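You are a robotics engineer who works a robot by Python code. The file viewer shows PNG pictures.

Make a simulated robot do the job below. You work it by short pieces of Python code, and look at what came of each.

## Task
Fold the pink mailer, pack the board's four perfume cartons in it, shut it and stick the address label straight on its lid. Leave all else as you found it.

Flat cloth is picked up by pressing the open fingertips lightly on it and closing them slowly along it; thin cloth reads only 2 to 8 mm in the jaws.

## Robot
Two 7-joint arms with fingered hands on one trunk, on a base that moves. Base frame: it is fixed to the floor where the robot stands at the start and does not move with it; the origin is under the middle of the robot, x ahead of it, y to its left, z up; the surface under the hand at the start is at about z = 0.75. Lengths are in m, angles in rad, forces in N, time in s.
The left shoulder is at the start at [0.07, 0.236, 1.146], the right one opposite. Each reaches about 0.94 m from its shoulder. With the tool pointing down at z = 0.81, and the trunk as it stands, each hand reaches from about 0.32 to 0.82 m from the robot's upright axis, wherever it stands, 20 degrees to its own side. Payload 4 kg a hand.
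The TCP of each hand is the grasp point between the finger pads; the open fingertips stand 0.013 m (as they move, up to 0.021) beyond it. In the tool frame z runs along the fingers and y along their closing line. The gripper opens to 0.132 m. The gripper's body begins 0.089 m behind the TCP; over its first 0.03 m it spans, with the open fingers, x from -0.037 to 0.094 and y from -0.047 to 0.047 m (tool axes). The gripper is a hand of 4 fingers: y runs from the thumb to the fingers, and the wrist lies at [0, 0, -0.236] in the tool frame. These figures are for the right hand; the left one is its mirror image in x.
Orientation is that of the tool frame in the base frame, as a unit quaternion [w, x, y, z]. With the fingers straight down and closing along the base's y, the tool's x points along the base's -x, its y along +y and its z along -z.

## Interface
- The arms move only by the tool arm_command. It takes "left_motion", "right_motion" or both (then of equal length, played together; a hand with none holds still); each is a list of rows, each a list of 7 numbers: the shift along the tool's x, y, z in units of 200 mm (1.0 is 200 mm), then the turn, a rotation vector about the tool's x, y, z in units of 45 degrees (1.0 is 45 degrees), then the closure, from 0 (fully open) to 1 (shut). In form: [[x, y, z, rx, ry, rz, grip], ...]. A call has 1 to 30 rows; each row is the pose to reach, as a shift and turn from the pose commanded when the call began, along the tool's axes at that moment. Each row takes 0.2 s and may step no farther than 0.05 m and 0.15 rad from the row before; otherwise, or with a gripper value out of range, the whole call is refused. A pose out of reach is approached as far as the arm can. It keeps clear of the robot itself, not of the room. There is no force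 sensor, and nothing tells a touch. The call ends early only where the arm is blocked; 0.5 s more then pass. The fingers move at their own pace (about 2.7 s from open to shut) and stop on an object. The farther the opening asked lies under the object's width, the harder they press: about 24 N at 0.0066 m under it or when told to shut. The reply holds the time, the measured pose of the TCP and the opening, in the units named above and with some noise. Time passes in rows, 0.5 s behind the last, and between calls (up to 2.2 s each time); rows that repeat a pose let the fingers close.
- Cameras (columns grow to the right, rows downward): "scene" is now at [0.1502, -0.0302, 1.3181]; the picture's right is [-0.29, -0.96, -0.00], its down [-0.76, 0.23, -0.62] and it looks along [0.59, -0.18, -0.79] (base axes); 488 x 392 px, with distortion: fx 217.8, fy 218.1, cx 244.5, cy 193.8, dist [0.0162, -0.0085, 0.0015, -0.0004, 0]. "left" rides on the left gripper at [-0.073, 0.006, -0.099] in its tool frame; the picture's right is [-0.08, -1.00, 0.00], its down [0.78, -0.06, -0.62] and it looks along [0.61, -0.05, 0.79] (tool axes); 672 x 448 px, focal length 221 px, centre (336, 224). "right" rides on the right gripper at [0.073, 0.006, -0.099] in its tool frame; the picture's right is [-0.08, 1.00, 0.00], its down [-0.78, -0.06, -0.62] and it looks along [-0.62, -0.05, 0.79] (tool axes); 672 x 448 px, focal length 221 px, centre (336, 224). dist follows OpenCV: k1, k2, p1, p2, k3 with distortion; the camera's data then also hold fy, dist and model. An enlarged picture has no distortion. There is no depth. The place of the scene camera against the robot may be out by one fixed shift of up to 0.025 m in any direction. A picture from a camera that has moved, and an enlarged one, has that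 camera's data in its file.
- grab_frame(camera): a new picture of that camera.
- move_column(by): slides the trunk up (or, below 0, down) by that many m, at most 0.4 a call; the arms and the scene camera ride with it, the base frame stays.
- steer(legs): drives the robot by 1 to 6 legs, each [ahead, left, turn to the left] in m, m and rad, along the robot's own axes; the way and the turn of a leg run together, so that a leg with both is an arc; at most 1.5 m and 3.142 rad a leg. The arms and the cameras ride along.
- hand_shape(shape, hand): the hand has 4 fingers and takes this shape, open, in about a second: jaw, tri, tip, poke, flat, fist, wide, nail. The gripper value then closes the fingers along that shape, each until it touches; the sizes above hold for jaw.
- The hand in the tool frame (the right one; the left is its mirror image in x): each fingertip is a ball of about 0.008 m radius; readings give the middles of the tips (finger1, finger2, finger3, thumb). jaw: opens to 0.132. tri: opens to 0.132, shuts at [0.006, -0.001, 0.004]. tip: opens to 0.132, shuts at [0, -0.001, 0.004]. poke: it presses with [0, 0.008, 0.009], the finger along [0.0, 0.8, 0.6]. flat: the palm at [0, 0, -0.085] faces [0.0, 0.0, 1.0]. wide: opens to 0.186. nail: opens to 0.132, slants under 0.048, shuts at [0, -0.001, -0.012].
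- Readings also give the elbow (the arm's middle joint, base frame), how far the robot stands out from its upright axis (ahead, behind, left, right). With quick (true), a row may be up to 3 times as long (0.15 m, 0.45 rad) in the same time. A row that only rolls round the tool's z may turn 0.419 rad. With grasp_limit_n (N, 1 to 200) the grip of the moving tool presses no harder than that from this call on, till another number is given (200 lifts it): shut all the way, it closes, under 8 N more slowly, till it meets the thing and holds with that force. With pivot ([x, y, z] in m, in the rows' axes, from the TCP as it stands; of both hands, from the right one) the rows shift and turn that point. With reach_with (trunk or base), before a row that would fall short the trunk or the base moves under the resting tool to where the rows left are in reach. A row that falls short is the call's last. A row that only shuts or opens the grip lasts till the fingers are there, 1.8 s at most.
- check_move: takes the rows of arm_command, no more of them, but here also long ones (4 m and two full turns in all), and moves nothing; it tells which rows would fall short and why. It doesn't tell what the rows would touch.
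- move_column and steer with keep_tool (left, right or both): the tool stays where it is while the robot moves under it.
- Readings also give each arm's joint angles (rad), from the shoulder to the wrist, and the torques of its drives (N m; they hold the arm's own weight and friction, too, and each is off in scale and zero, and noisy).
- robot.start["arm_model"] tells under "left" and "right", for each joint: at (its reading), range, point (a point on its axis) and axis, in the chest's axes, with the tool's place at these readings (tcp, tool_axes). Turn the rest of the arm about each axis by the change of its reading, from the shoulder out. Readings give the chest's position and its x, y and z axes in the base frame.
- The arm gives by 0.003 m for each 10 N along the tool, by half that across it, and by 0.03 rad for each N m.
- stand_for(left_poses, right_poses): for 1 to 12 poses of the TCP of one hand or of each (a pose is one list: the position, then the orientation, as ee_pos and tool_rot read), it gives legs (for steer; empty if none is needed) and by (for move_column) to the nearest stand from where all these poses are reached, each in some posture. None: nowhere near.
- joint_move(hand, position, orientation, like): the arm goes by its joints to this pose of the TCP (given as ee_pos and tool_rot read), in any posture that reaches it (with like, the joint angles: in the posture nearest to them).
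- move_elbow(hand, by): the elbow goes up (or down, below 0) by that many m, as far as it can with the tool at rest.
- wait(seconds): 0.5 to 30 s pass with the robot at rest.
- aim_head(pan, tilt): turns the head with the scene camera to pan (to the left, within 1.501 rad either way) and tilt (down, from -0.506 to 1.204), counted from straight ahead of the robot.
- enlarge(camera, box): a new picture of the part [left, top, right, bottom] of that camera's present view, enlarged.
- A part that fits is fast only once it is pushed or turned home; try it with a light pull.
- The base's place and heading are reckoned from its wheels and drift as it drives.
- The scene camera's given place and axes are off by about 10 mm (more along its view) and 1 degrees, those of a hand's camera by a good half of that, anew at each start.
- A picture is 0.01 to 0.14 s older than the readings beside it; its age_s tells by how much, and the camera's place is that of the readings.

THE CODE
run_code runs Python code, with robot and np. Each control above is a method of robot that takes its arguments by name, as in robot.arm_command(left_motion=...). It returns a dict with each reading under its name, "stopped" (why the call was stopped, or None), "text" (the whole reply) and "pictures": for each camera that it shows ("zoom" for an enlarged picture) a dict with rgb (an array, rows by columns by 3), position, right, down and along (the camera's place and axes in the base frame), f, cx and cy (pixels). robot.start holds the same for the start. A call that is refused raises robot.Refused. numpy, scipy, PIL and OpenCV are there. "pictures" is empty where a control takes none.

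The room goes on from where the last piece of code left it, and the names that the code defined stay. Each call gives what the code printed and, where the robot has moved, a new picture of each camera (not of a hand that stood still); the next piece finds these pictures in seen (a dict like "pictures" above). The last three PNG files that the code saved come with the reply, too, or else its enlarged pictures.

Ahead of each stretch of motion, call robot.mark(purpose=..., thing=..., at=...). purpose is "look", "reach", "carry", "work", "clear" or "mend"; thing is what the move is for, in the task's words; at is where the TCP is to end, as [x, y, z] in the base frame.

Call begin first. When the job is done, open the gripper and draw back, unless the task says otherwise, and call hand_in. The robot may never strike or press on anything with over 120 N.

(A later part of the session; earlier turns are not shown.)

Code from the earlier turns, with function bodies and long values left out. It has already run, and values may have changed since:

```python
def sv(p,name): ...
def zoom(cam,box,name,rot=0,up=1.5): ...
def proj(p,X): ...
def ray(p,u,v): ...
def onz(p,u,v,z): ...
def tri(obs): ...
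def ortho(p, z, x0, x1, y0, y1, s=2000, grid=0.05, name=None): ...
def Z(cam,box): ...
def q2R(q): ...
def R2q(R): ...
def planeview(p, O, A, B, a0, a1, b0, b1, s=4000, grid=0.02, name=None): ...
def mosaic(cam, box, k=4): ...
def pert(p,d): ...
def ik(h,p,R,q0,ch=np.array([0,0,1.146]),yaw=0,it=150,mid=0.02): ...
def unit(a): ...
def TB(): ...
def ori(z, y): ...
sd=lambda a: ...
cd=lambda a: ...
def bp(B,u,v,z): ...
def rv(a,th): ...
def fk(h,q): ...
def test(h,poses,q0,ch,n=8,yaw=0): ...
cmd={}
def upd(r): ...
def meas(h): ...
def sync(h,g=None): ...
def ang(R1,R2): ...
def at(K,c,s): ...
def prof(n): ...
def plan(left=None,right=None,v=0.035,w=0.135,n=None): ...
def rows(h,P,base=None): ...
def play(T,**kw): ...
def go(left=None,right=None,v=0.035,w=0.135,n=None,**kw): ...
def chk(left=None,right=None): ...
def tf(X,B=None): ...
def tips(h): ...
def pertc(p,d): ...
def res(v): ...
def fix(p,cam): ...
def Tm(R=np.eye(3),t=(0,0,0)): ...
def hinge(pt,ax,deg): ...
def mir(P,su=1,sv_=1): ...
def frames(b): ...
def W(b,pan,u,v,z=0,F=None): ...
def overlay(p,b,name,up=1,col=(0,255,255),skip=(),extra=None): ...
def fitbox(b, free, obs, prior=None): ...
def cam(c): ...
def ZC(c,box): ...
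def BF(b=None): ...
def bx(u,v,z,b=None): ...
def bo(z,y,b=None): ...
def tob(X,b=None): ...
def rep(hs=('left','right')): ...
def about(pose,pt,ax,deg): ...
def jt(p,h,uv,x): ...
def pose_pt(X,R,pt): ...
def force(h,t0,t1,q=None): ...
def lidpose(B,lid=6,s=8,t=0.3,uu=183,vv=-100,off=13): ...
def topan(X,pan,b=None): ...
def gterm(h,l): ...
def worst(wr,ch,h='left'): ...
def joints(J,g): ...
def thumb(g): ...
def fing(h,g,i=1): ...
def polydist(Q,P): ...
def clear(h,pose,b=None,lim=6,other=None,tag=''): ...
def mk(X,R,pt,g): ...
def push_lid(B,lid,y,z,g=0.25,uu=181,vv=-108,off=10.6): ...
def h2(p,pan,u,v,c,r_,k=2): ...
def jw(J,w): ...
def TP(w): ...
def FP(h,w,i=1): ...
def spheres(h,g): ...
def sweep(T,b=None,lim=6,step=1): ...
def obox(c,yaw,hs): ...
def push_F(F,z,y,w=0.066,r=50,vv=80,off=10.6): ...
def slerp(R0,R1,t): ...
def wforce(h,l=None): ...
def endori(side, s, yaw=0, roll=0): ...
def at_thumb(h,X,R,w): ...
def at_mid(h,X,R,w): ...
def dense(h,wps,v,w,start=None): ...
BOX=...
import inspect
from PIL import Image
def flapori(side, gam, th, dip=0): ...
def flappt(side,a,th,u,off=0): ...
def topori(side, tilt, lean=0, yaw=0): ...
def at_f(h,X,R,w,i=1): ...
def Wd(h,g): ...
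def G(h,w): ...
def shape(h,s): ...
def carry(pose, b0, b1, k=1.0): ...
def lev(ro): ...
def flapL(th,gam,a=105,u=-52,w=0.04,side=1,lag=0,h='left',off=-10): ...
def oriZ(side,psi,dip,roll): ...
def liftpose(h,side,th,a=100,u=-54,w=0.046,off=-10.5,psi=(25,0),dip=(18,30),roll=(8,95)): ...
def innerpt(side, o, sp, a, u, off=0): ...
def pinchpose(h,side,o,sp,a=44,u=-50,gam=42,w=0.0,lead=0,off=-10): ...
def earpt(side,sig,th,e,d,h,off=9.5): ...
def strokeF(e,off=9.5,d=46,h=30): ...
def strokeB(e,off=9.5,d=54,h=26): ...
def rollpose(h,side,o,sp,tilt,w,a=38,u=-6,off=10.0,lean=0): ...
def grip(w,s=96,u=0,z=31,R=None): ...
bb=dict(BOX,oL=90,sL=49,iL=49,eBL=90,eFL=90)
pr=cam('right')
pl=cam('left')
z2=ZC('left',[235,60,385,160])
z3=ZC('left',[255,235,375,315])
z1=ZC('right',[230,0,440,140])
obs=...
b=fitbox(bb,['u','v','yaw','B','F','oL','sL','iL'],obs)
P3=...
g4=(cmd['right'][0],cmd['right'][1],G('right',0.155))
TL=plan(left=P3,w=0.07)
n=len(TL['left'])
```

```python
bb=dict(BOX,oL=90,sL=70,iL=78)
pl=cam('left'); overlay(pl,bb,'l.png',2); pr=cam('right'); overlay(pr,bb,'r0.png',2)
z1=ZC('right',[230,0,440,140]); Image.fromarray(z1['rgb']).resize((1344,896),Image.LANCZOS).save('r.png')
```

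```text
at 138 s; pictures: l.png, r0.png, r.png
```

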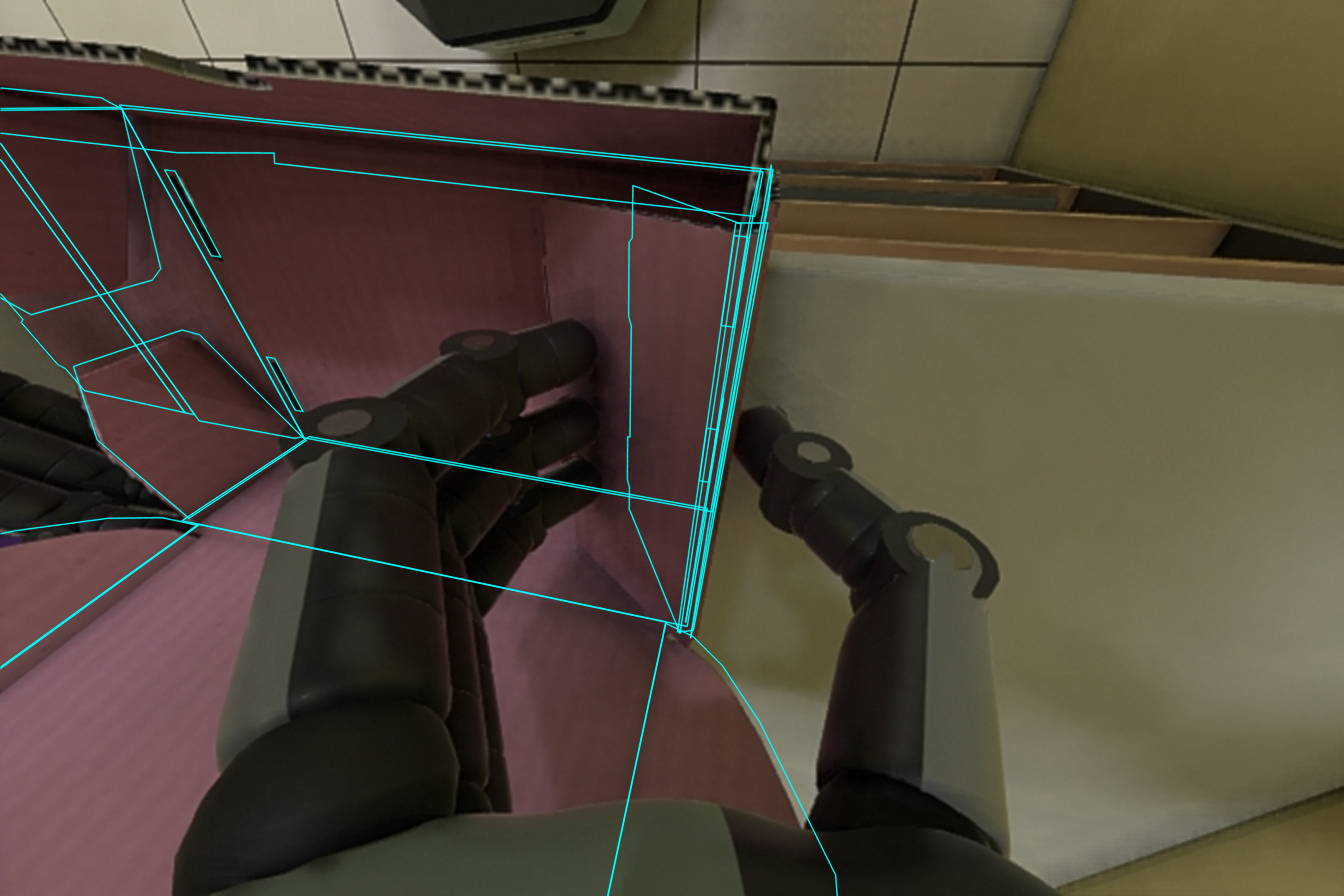

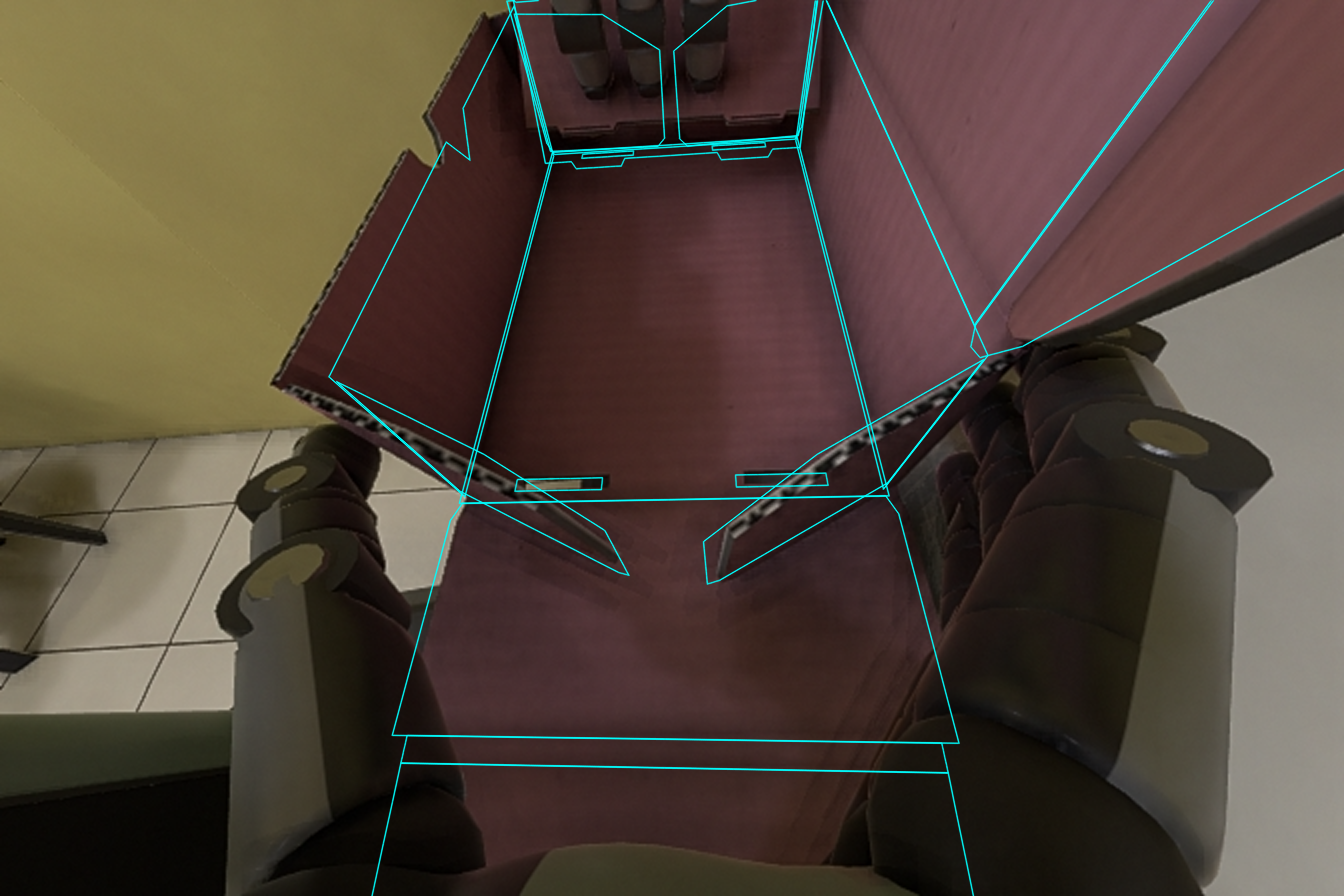

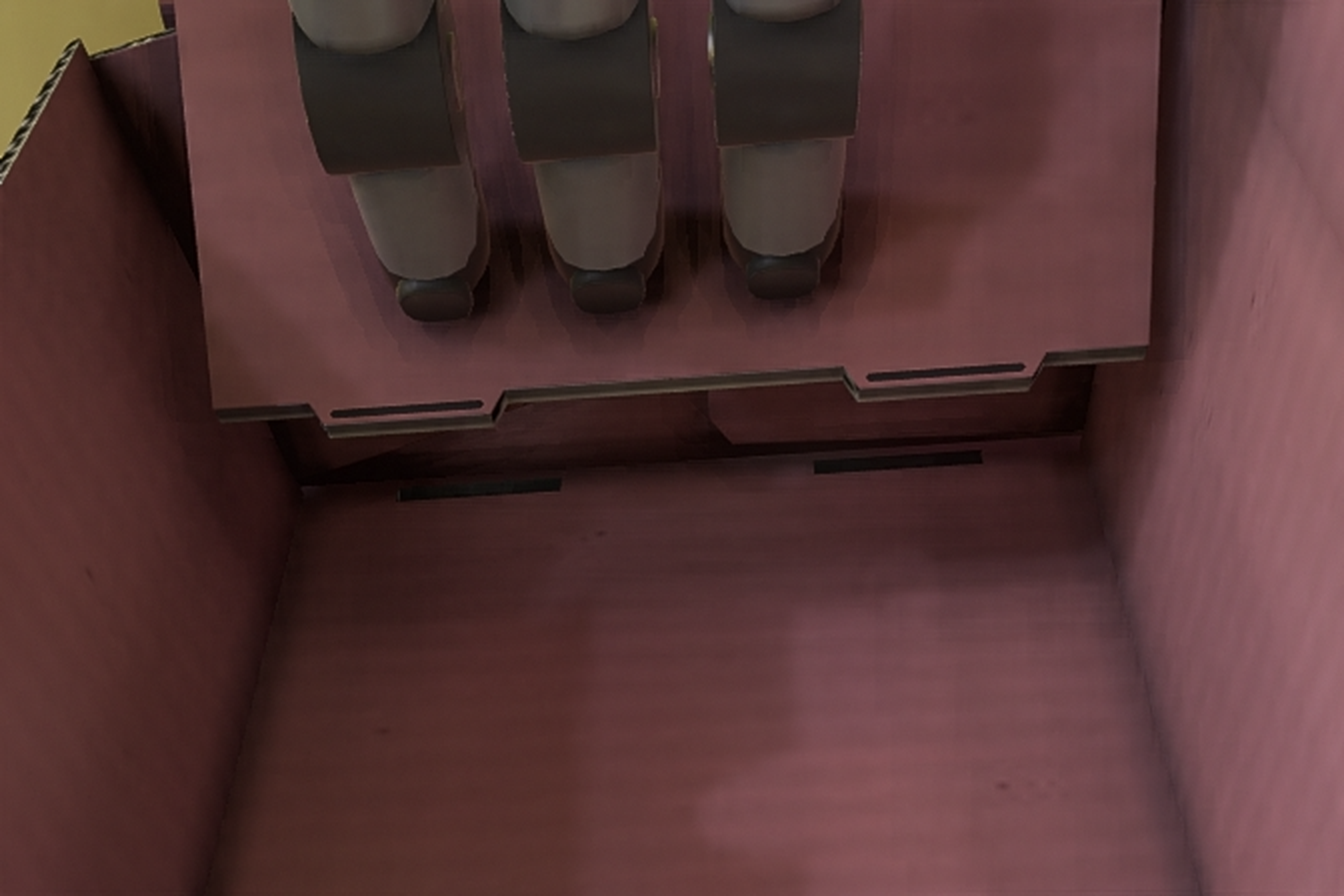

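```python
l_=rollpose('left',1,89,117,17,0.043,a=38,u=-6)
robot.mark(purpose='mend',thing='pink mailer: walls upright again',at=[float(x) for x in l_[0]])
g5=(cmd['right'][0],cmd['right'][1],G('right',0.147))
Ls=plan(left=[l_],n=2)['left']
r=play({'left':Ls+[Ls[-1]]*3,'right':[tuple(cmd['right'])]+[g5]*4}); rep()
```

```text
left t=139.2 tcp(box) [-6.8 94.7 56.3] err [-0.8 -0.6  0.5] rot [-0.1   0.29 -0.15] w 0.0441 elb [0.229 0.352 1.218] q [ 0.99  1.04 -1.44  1.64 -1.1  -0.02  0.33]
   tool [[-23.1, 28.7, 5.1], [0.0, 30.2, 4.7], [23.2, 29.9, 5.4], [-0.4, -31.3, 2.8]]
   box [[-30.0, 65.9, 60.0], [-6.9, 64.5, 60.7], [16.3, 64.5, 59.8], [-7.2, 123.8, 44.4]] tq [17.05, 7.69, 9.62, 2.96, 0.26, 0.18, 0.22]
right t=139.2 tcp(box) [   3.  -100.5   32. ] err [ 3.6 -1.3  1.9] rot [-0.24  0.51  0.25] w 0.1404 elb [ 0.224 -0.547  1.051] q [ 0.52  0.51 -1.35  1.44 -0.3   0.23  2.04]
   tool [[22.5, 77.5, 2.0], [-0.2, 76.7, 3.7], [-22.7, 75.4, 4.0], [-0.6, -76.9, 2.4]]
   box [[79.8, -87.5, 53.1], [79.5, -94.6, 31.5], [78.8, -102.8, 10.5], [-73.9, -101.2, 29.5]] tq [10.95, 0.39, 4.26, 5.98, 0.4, 0.37, -0.24]
at 139 s; pictures: scene, right, left
```

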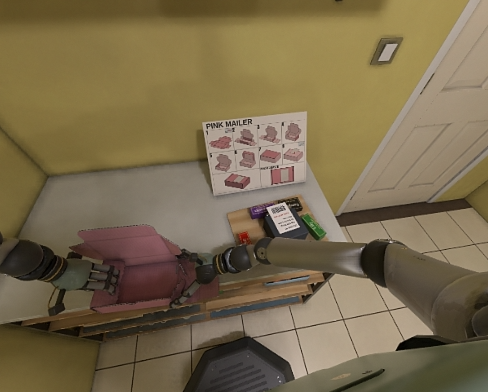

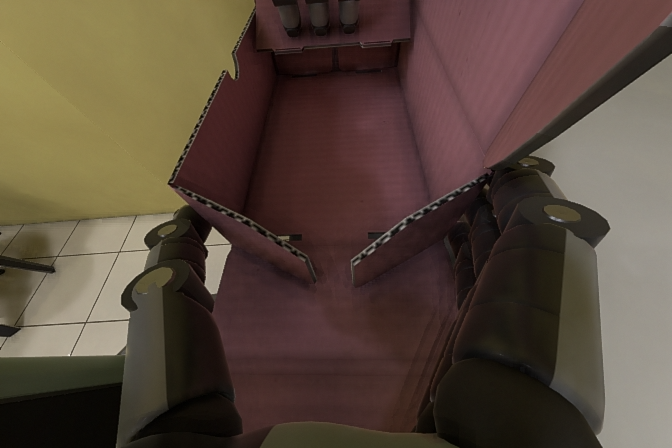

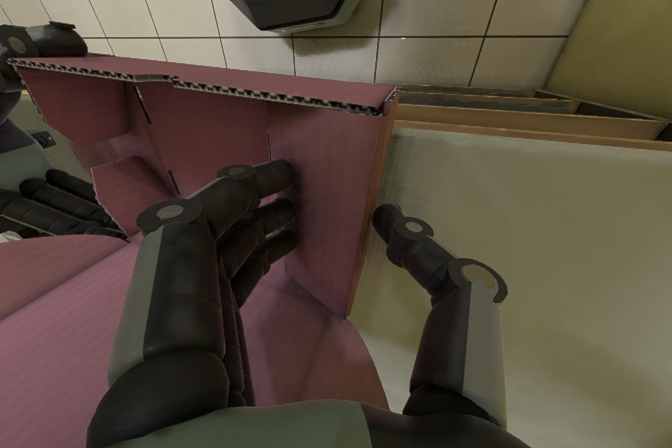

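```python
bb=dict(BOX,oL=89,sL=55,iL=62)
pl=cam('left'); overlay(pl,bb,'l.png',2); pr=cam('right'); overlay(pr,bb,'r0.png',2)
z1=ZC('right',[230,0,440,140]); Image.fromarray(z1['rgb']).resize((1344,896),Image.LANCZOS).save('r.png')
```

```text
at 139 s; pictures: l.png, r0.png, r.png
```

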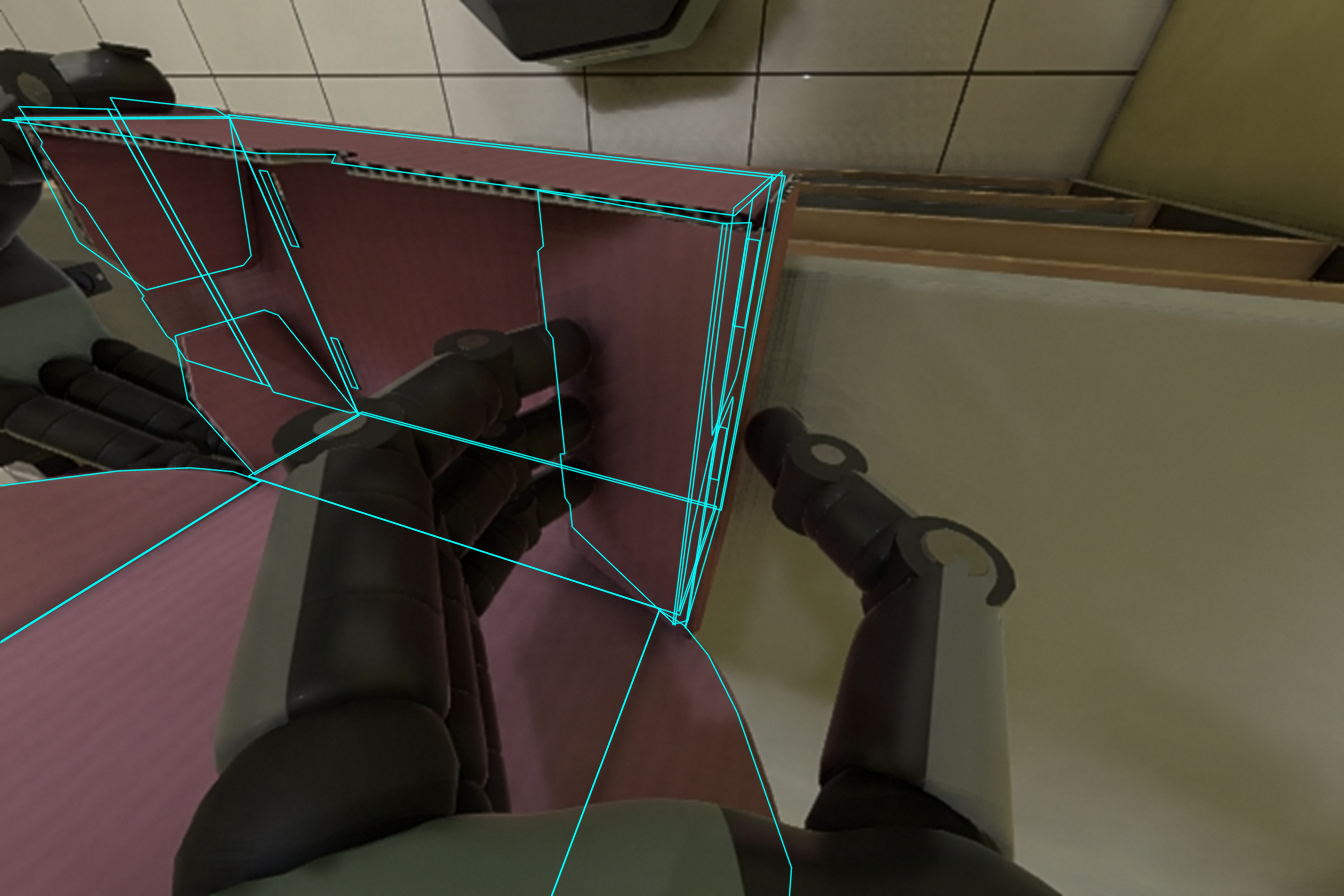

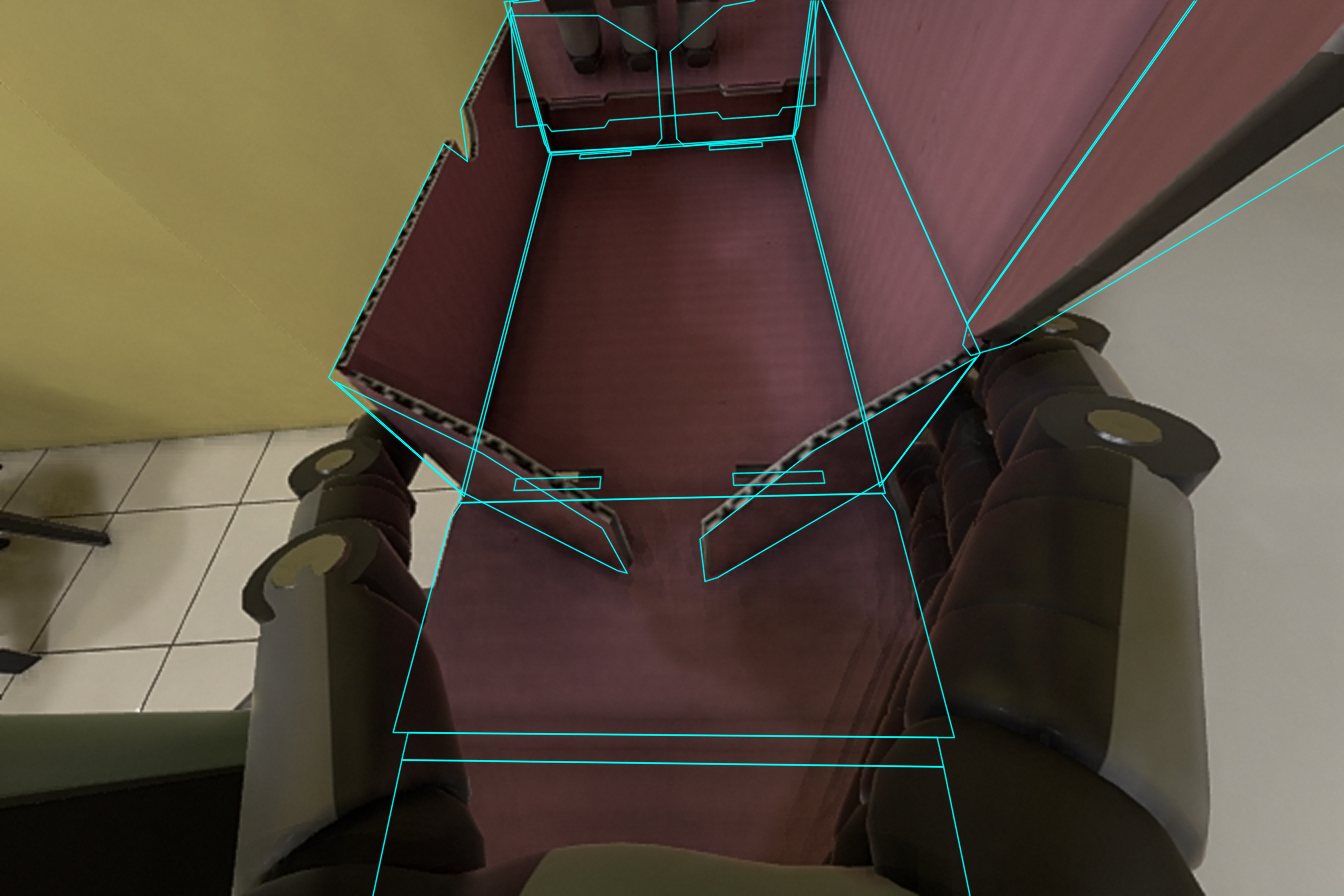

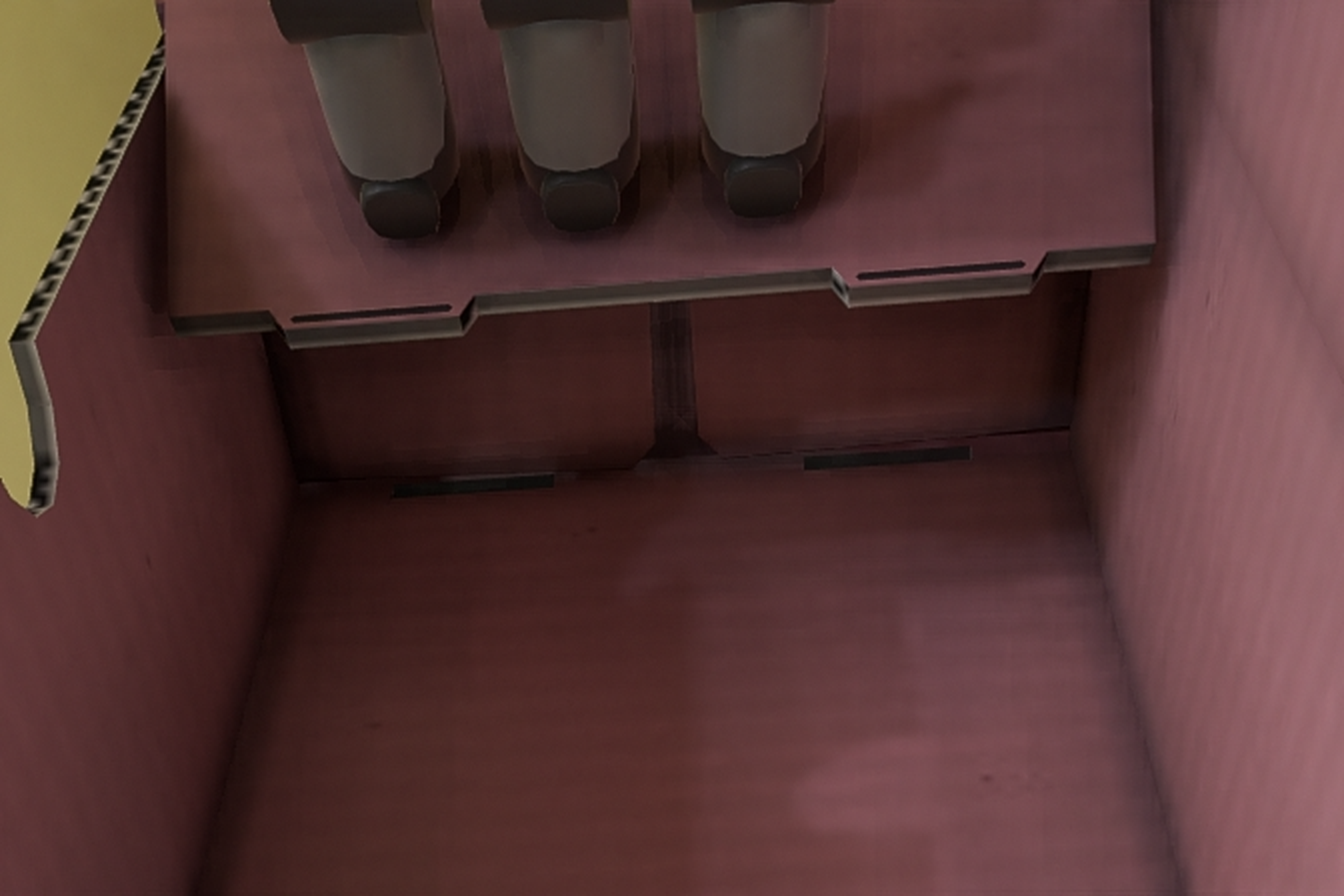

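```python
BOX.update(v=-62.3,u=-166.8)
P3=[rollpose('left',1,o,sp,t,w,a=a,u=-7)+(0.007,) for o,sp,t,w,a in [(90,126,15,.036,37),(90,138,11,.029,37),(90,148,8,.023,36.5)]]
robot.mark(purpose='work',thing='pink mailer: roll the left inner wall down',at=[float(x) for x in P3[-1][0]])
TL=plan(left=P3,w=0.05); TL['left']+=[TL['left'][-1]]*1; print(len(TL['left']))
r=play(TL); rep()
```

```text
6
left t=140.9 tcp(box) [-7.8 94.9 42.4] err [-0.8  0.4  0. ] rot [ 0.05  0.24 -0.15] w 0.0331 elb [0.242 0.339 1.21 ] q [ 1.    0.99 -1.48  1.67 -1.15 -0.22  0.42]
   tool [[-22.7, 23.6, 4.6], [-0.2, 22.9, 3.8], [22.4, 23.2, 5.2], [0.4, -24.5, 2.8]]
   box [[-30.6, 71.0, 41.2], [-8.1, 71.7, 41.8], [14.5, 71.2, 40.4], [-7.4, 118.8, 36.2]] tq [16.54, 5.55, 9.11, 3.87, 0.31, 0.76, 0.26]
right t=140.9 tcp(box) [  -0.2 -103.1   31.1] err [ 0.7 -1.2  1. ] rot [-0.11  0.27  0.18] w 0.138 elb [ 0.223 -0.548  1.052] q [ 0.51  0.51 -1.35  1.44 -0.3   0.22  2.03]
   tool [[23.0, 80.6, 1.3], [0.6, 78.2, 1.6], [-22.8, 76.6, 4.8], [-0.1, -80.1, 0.9]]
   box [[79.6, -90.6, 53.4], [77.9, -98.8, 32.5], [76.9, -104.7, 9.5], [-80.3, -105.0, 29.2]] tq [11.34, 0.97, 4.41, 6.24, 0.48, 0.58, -0.09]
at 141 s; pictures: scene, left
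```

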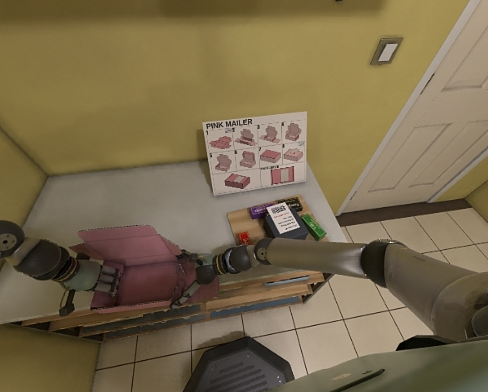

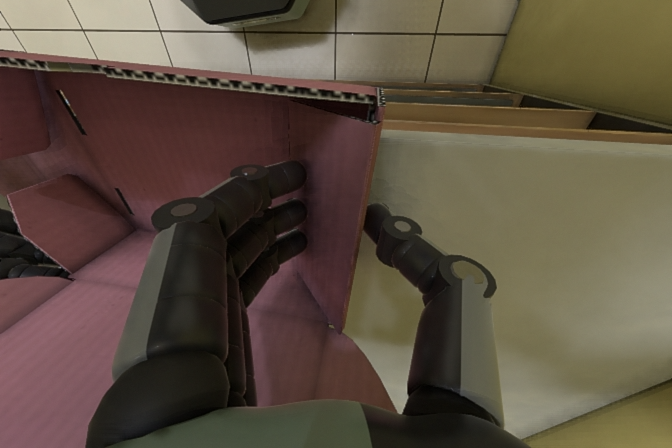

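```python
bb=dict(BOX,oL=90,sL=70,iL=75)
pl=cam('left'); overlay(pl,bb,'l.png',2); pr=cam('right'); overlay(pr,bb,'r0.png',2)
z1=ZC('right',[230,0,440,140]); Image.fromarray(z1['rgb']).resize((1344,896),Image.LANCZOS).save('r.png')
```

```text
at 142 s; pictures: l.png, r0.png, r.png
```

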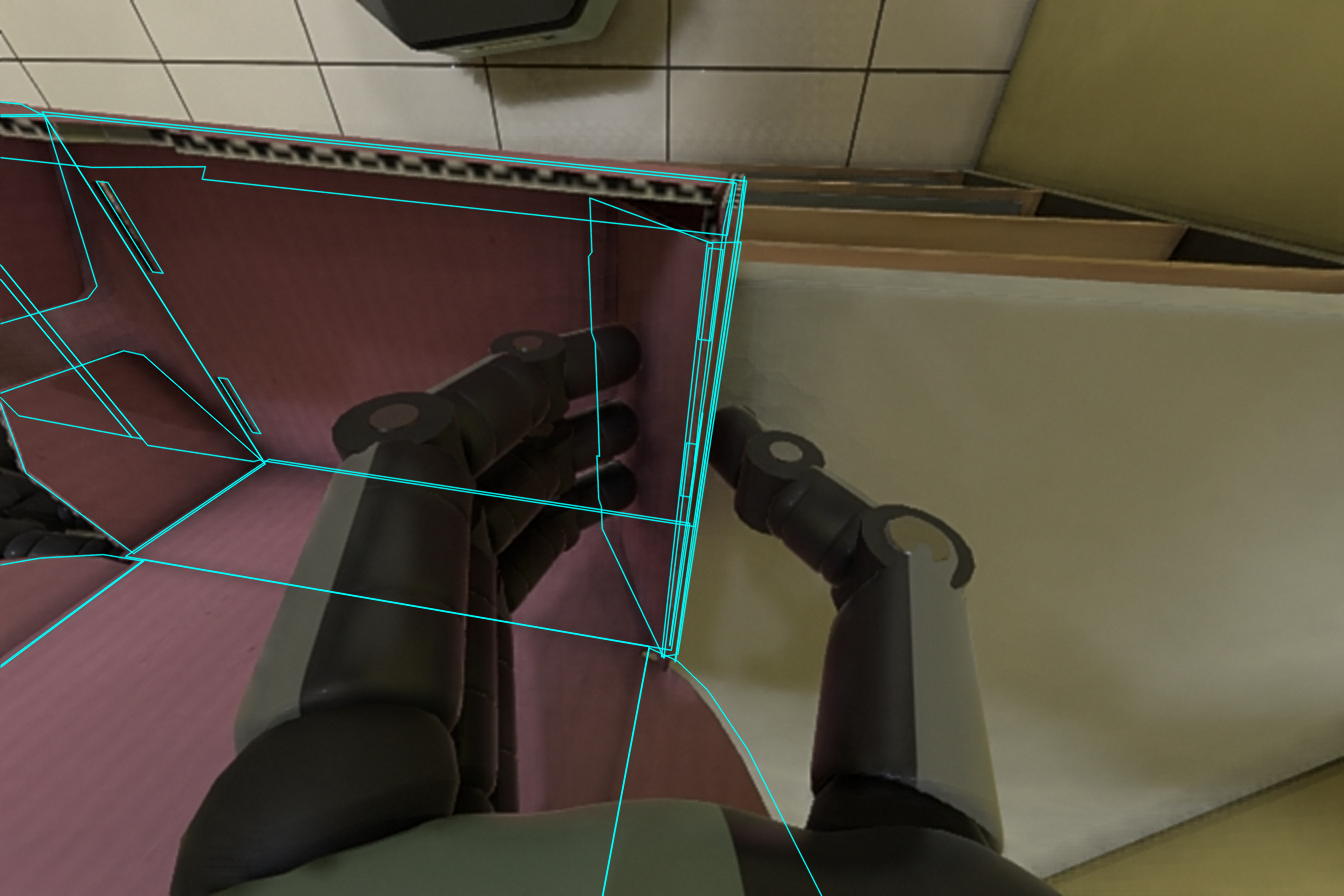

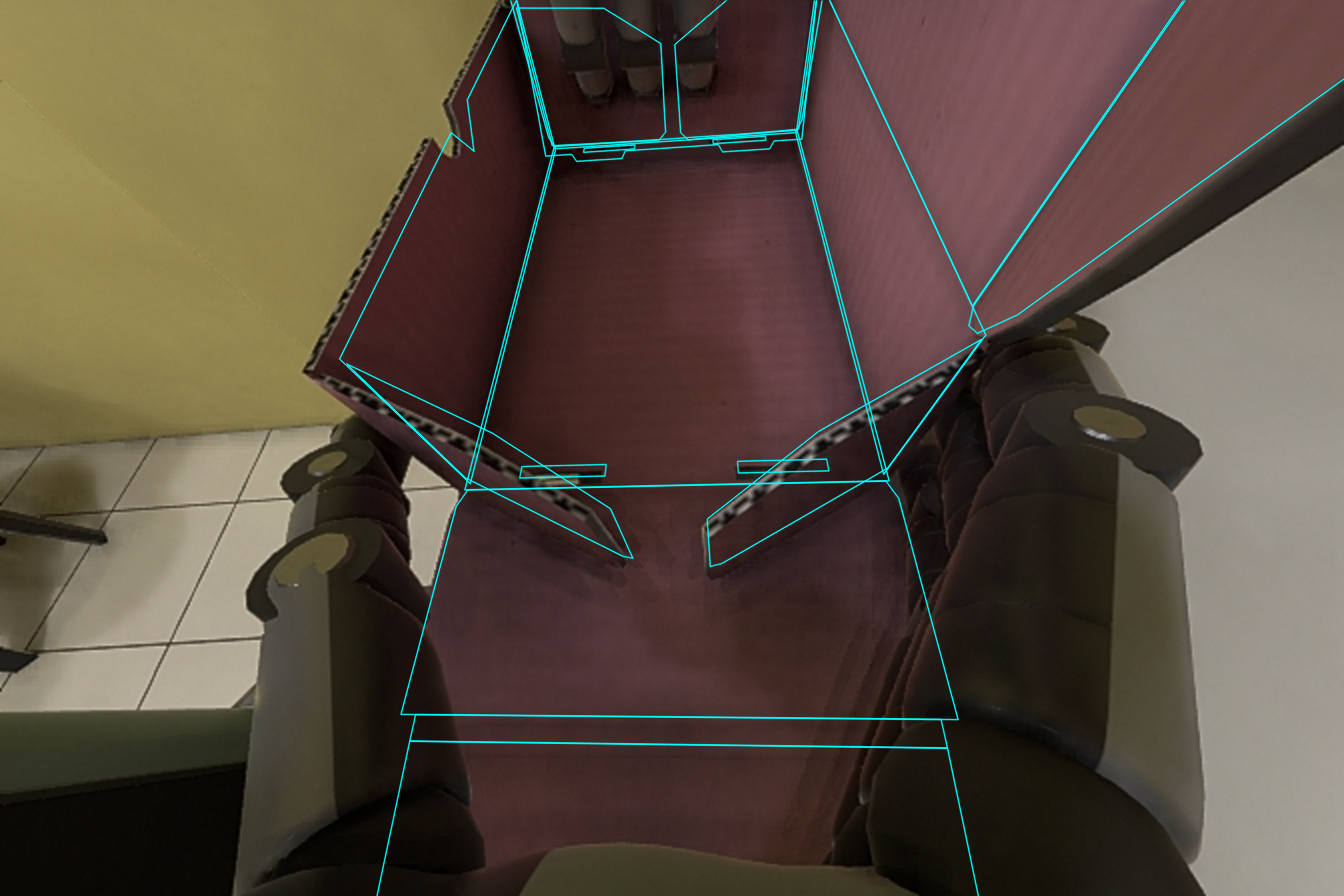

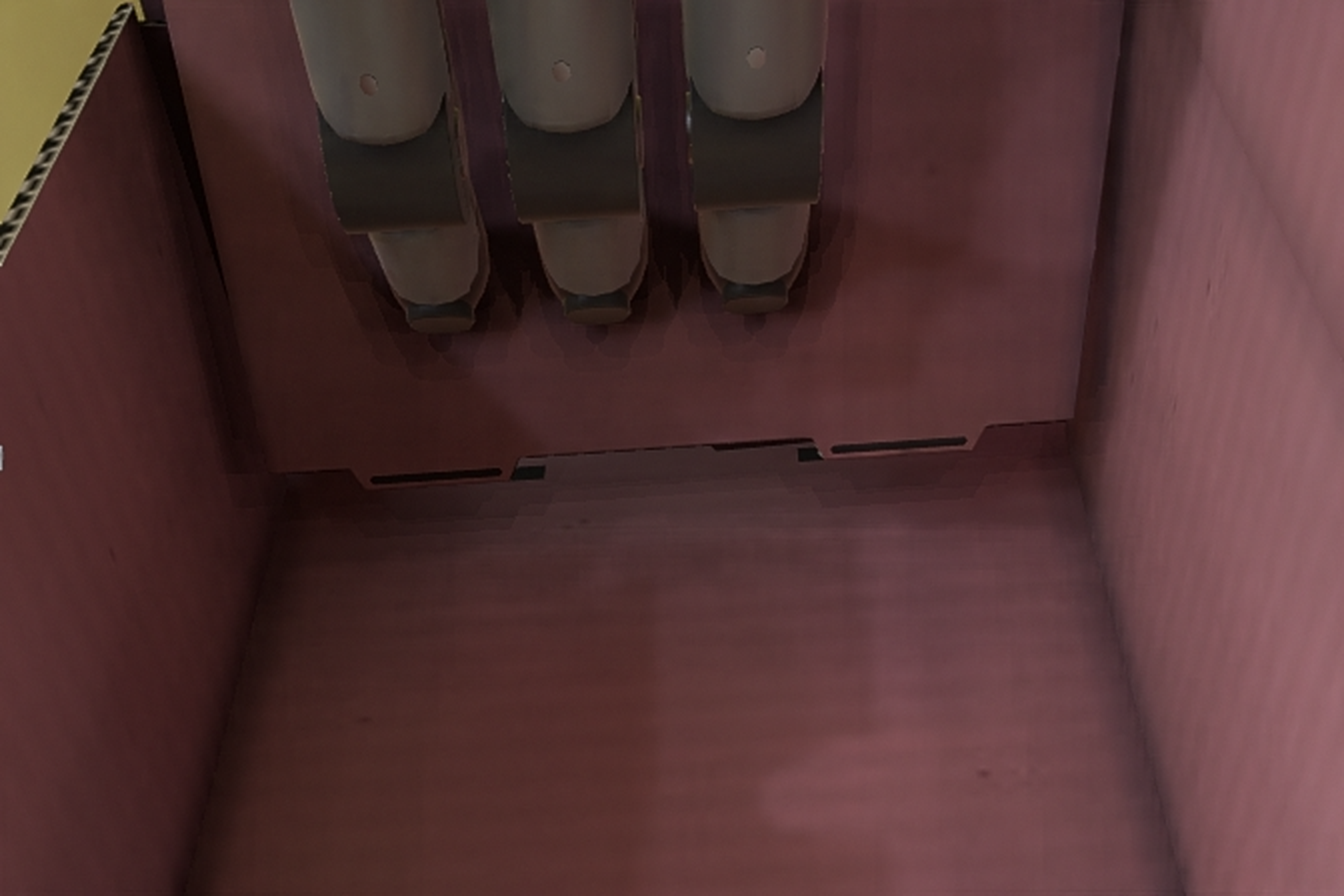

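```python
P4=[mk(bx(-7,98,32),topori(1,4),np.array([0,0,0.004]),G('left',0.010)),mk(bx(-7,102,28),topori(1,1),np.array([0,0,0.004]),1.0)]
robot.mark(purpose='work',thing='pink mailer: pinch the left tabs into their slots',at=[float(x) for x in P4[-1][0]])
TL=plan(left=P4,n=4); TL['left']+=[TL['left'][-1]]*3
r=play(TL); rep()
```

```text
left t=143.7 tcp(box) [ -9.3 101.1  36.5] err [-2.3 -0.9  4.5] rot [-0.15  0.03  0.01] w 0.0192 elb [0.255 0.331 1.204] q [ 1.01  0.95 -1.5   1.69 -1.19 -0.34  0.49]
   tool [[-23.4, 13.5, 3.9], [0.0, 13.7, 4.1], [22.9, 13.9, 3.5], [-0.4, -13.5, 0.0]]
   box [[-32.7, 87.5, 32.9], [-9.3, 87.3, 32.7], [13.6, 87.1, 33.3], [-9.7, 114.6, 36.2]] tq [14.59, 4.94, 7.01, 2.51, 0.6, 0.03, 0.28]
right t=143.7 tcp(box) [   0.4 -105.4   30.2] err [ 1.2 -3.5  0.1] rot [-0.16  0.31  0.11] w 0.1384 elb [ 0.222 -0.549  1.052] q [ 0.51  0.51 -1.35  1.44 -0.3   0.23  2.03]
   tool [[23.0, 80.6, 1.3], [0.6, 78.2, 1.6], [-22.8, 76.6, 4.8], [-0.1, -80.1, 0.9]]
   box [[80.2, -92.9, 52.4], [78.4, -101.2, 31.5], [77.4, -107.1, 8.6], [-79.7, -107.1, 28.4]] tq [12.04, -0.98, 4.76, 7.15, 0.72, 0.99, -0.09]
at 144 s; pictures: scene, left
```

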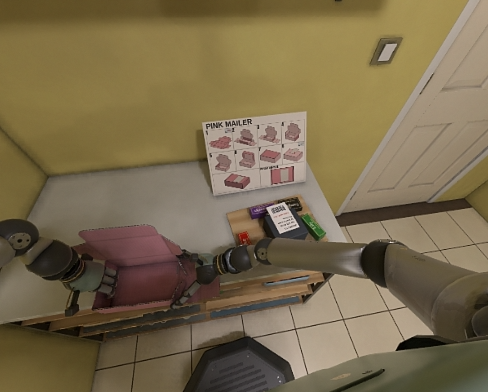

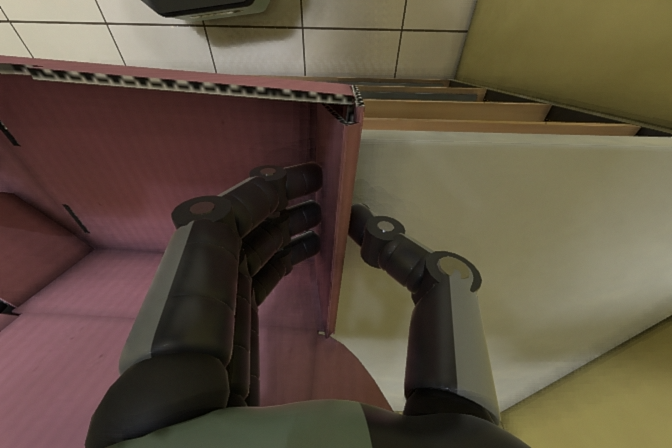

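```python
pl=cam('left'); Image.fromarray(pl['rgb']).resize((1344,896),Image.LANCZOS).save('l.png')
z1=ZC('right',[265,30,415,110]); Image.fromarray(z1['rgb']).resize((z1['rgb'].shape[1]*2,z1['rgb'].shape[0]*2),Image.LANCZOS).save('r.png')
p=ZC('scene',[60,230,160,310]); Image.fromarray(p['rgb']).resize((976,784),Image.LANCZOS).save('s.png')
```

```text
at 144 s; pictures: l.png, r.png, s.png
```

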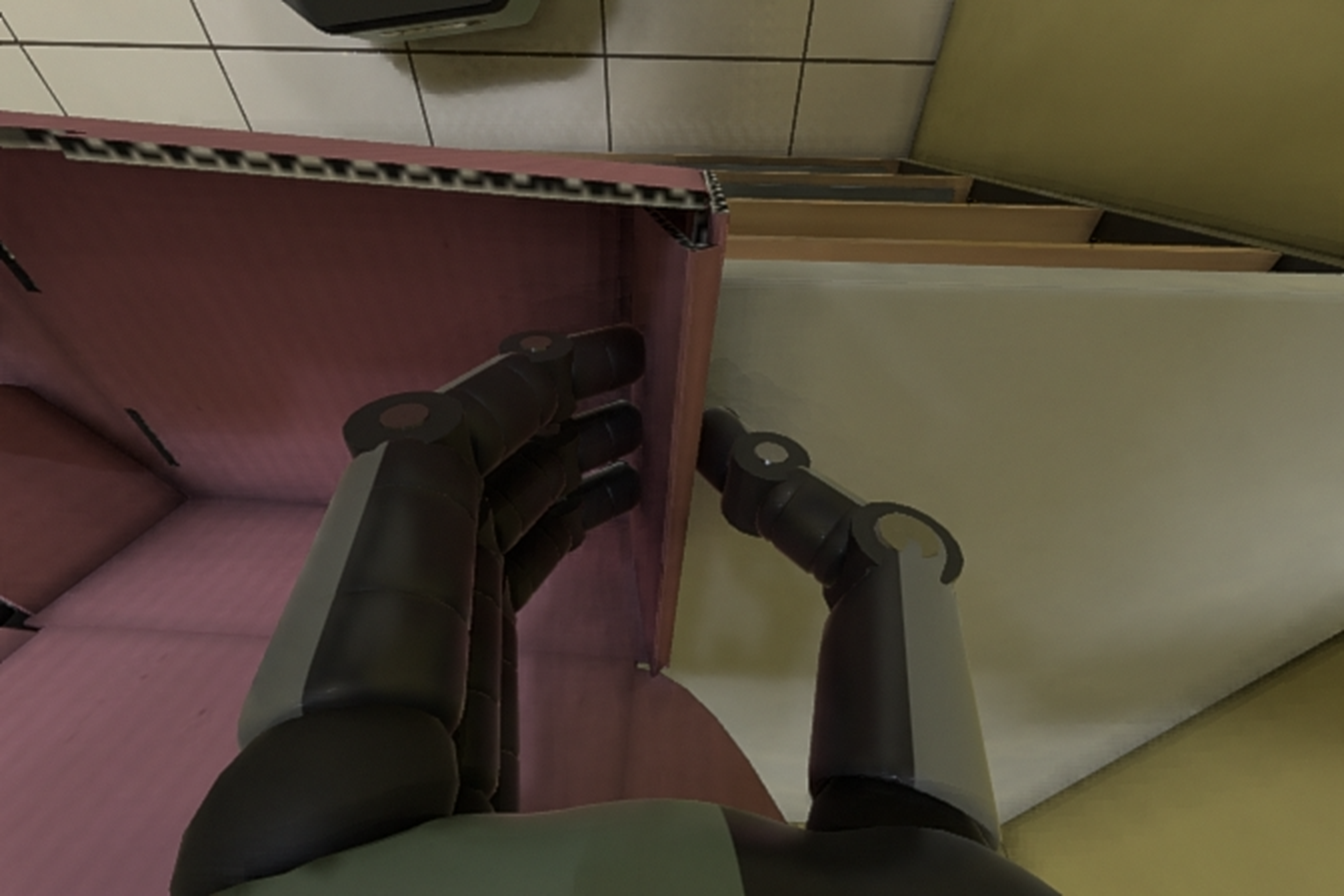

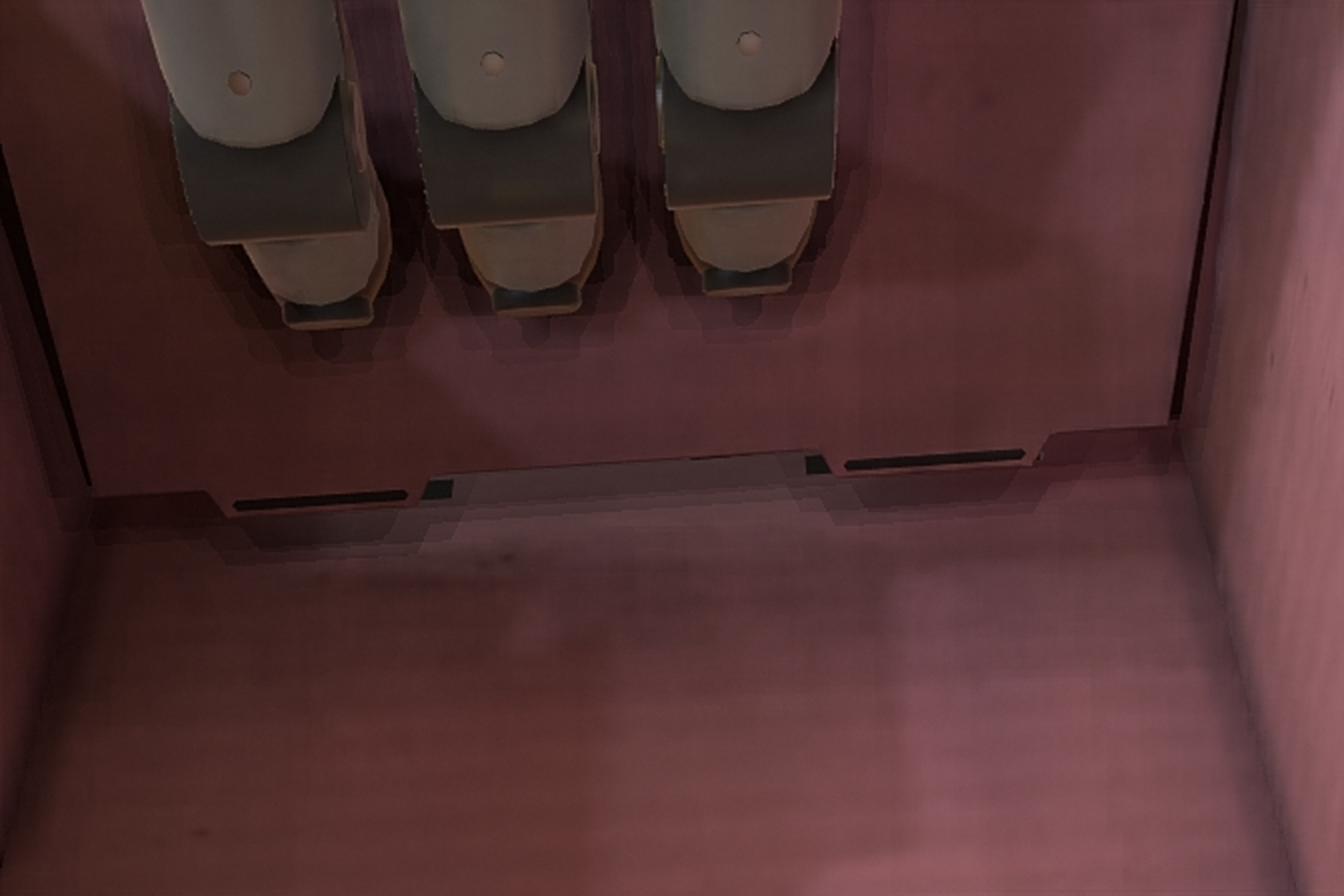

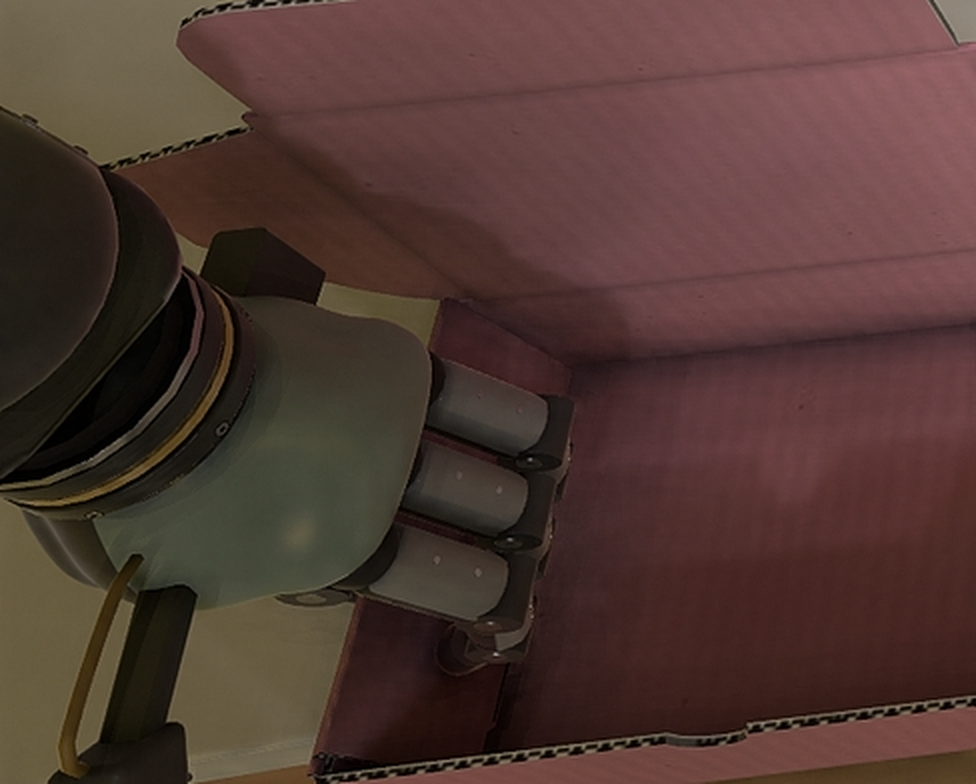

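```python
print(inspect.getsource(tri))
z2=ZC('left',[280,70,400,150]); Image.fromarray(z2['rgb']).resize((1344,896),Image.LANCZOS).save('l.png')
print(z1['rgb'].shape)
for nm,c in [('foot front',(92,492)),('foot back',(1170,425)),('tab f1',(229,518)),('tab f2',(417,508)),('tab b1',(836,477)),('tab b2',(1032,466)),('slot f 104',(453,478)),('slot f 99.7',(452,498)),('slot b 104',(806,456)),('slot b 99.7',(806,475))]:
    px=((c[0]+.5)/2,(c[1]+.5)/2); d=np.ravel(ray(z1,px)); o=np.array(z1['position'])
    print(nm,[np.round(tob(o+d*(bx(0,0,z)[2]-o[2])/d[2]),1).tolist() for z in (0,3,6)])
```

```text
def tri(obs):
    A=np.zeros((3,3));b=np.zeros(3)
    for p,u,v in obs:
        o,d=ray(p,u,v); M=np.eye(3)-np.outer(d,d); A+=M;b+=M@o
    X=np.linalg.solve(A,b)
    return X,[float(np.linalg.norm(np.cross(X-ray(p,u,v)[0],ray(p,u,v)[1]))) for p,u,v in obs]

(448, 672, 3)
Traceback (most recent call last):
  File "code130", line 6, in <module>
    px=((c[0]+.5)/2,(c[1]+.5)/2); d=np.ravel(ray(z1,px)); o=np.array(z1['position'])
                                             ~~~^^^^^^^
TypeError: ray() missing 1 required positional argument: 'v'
at 144 s; pictures: l.png
```

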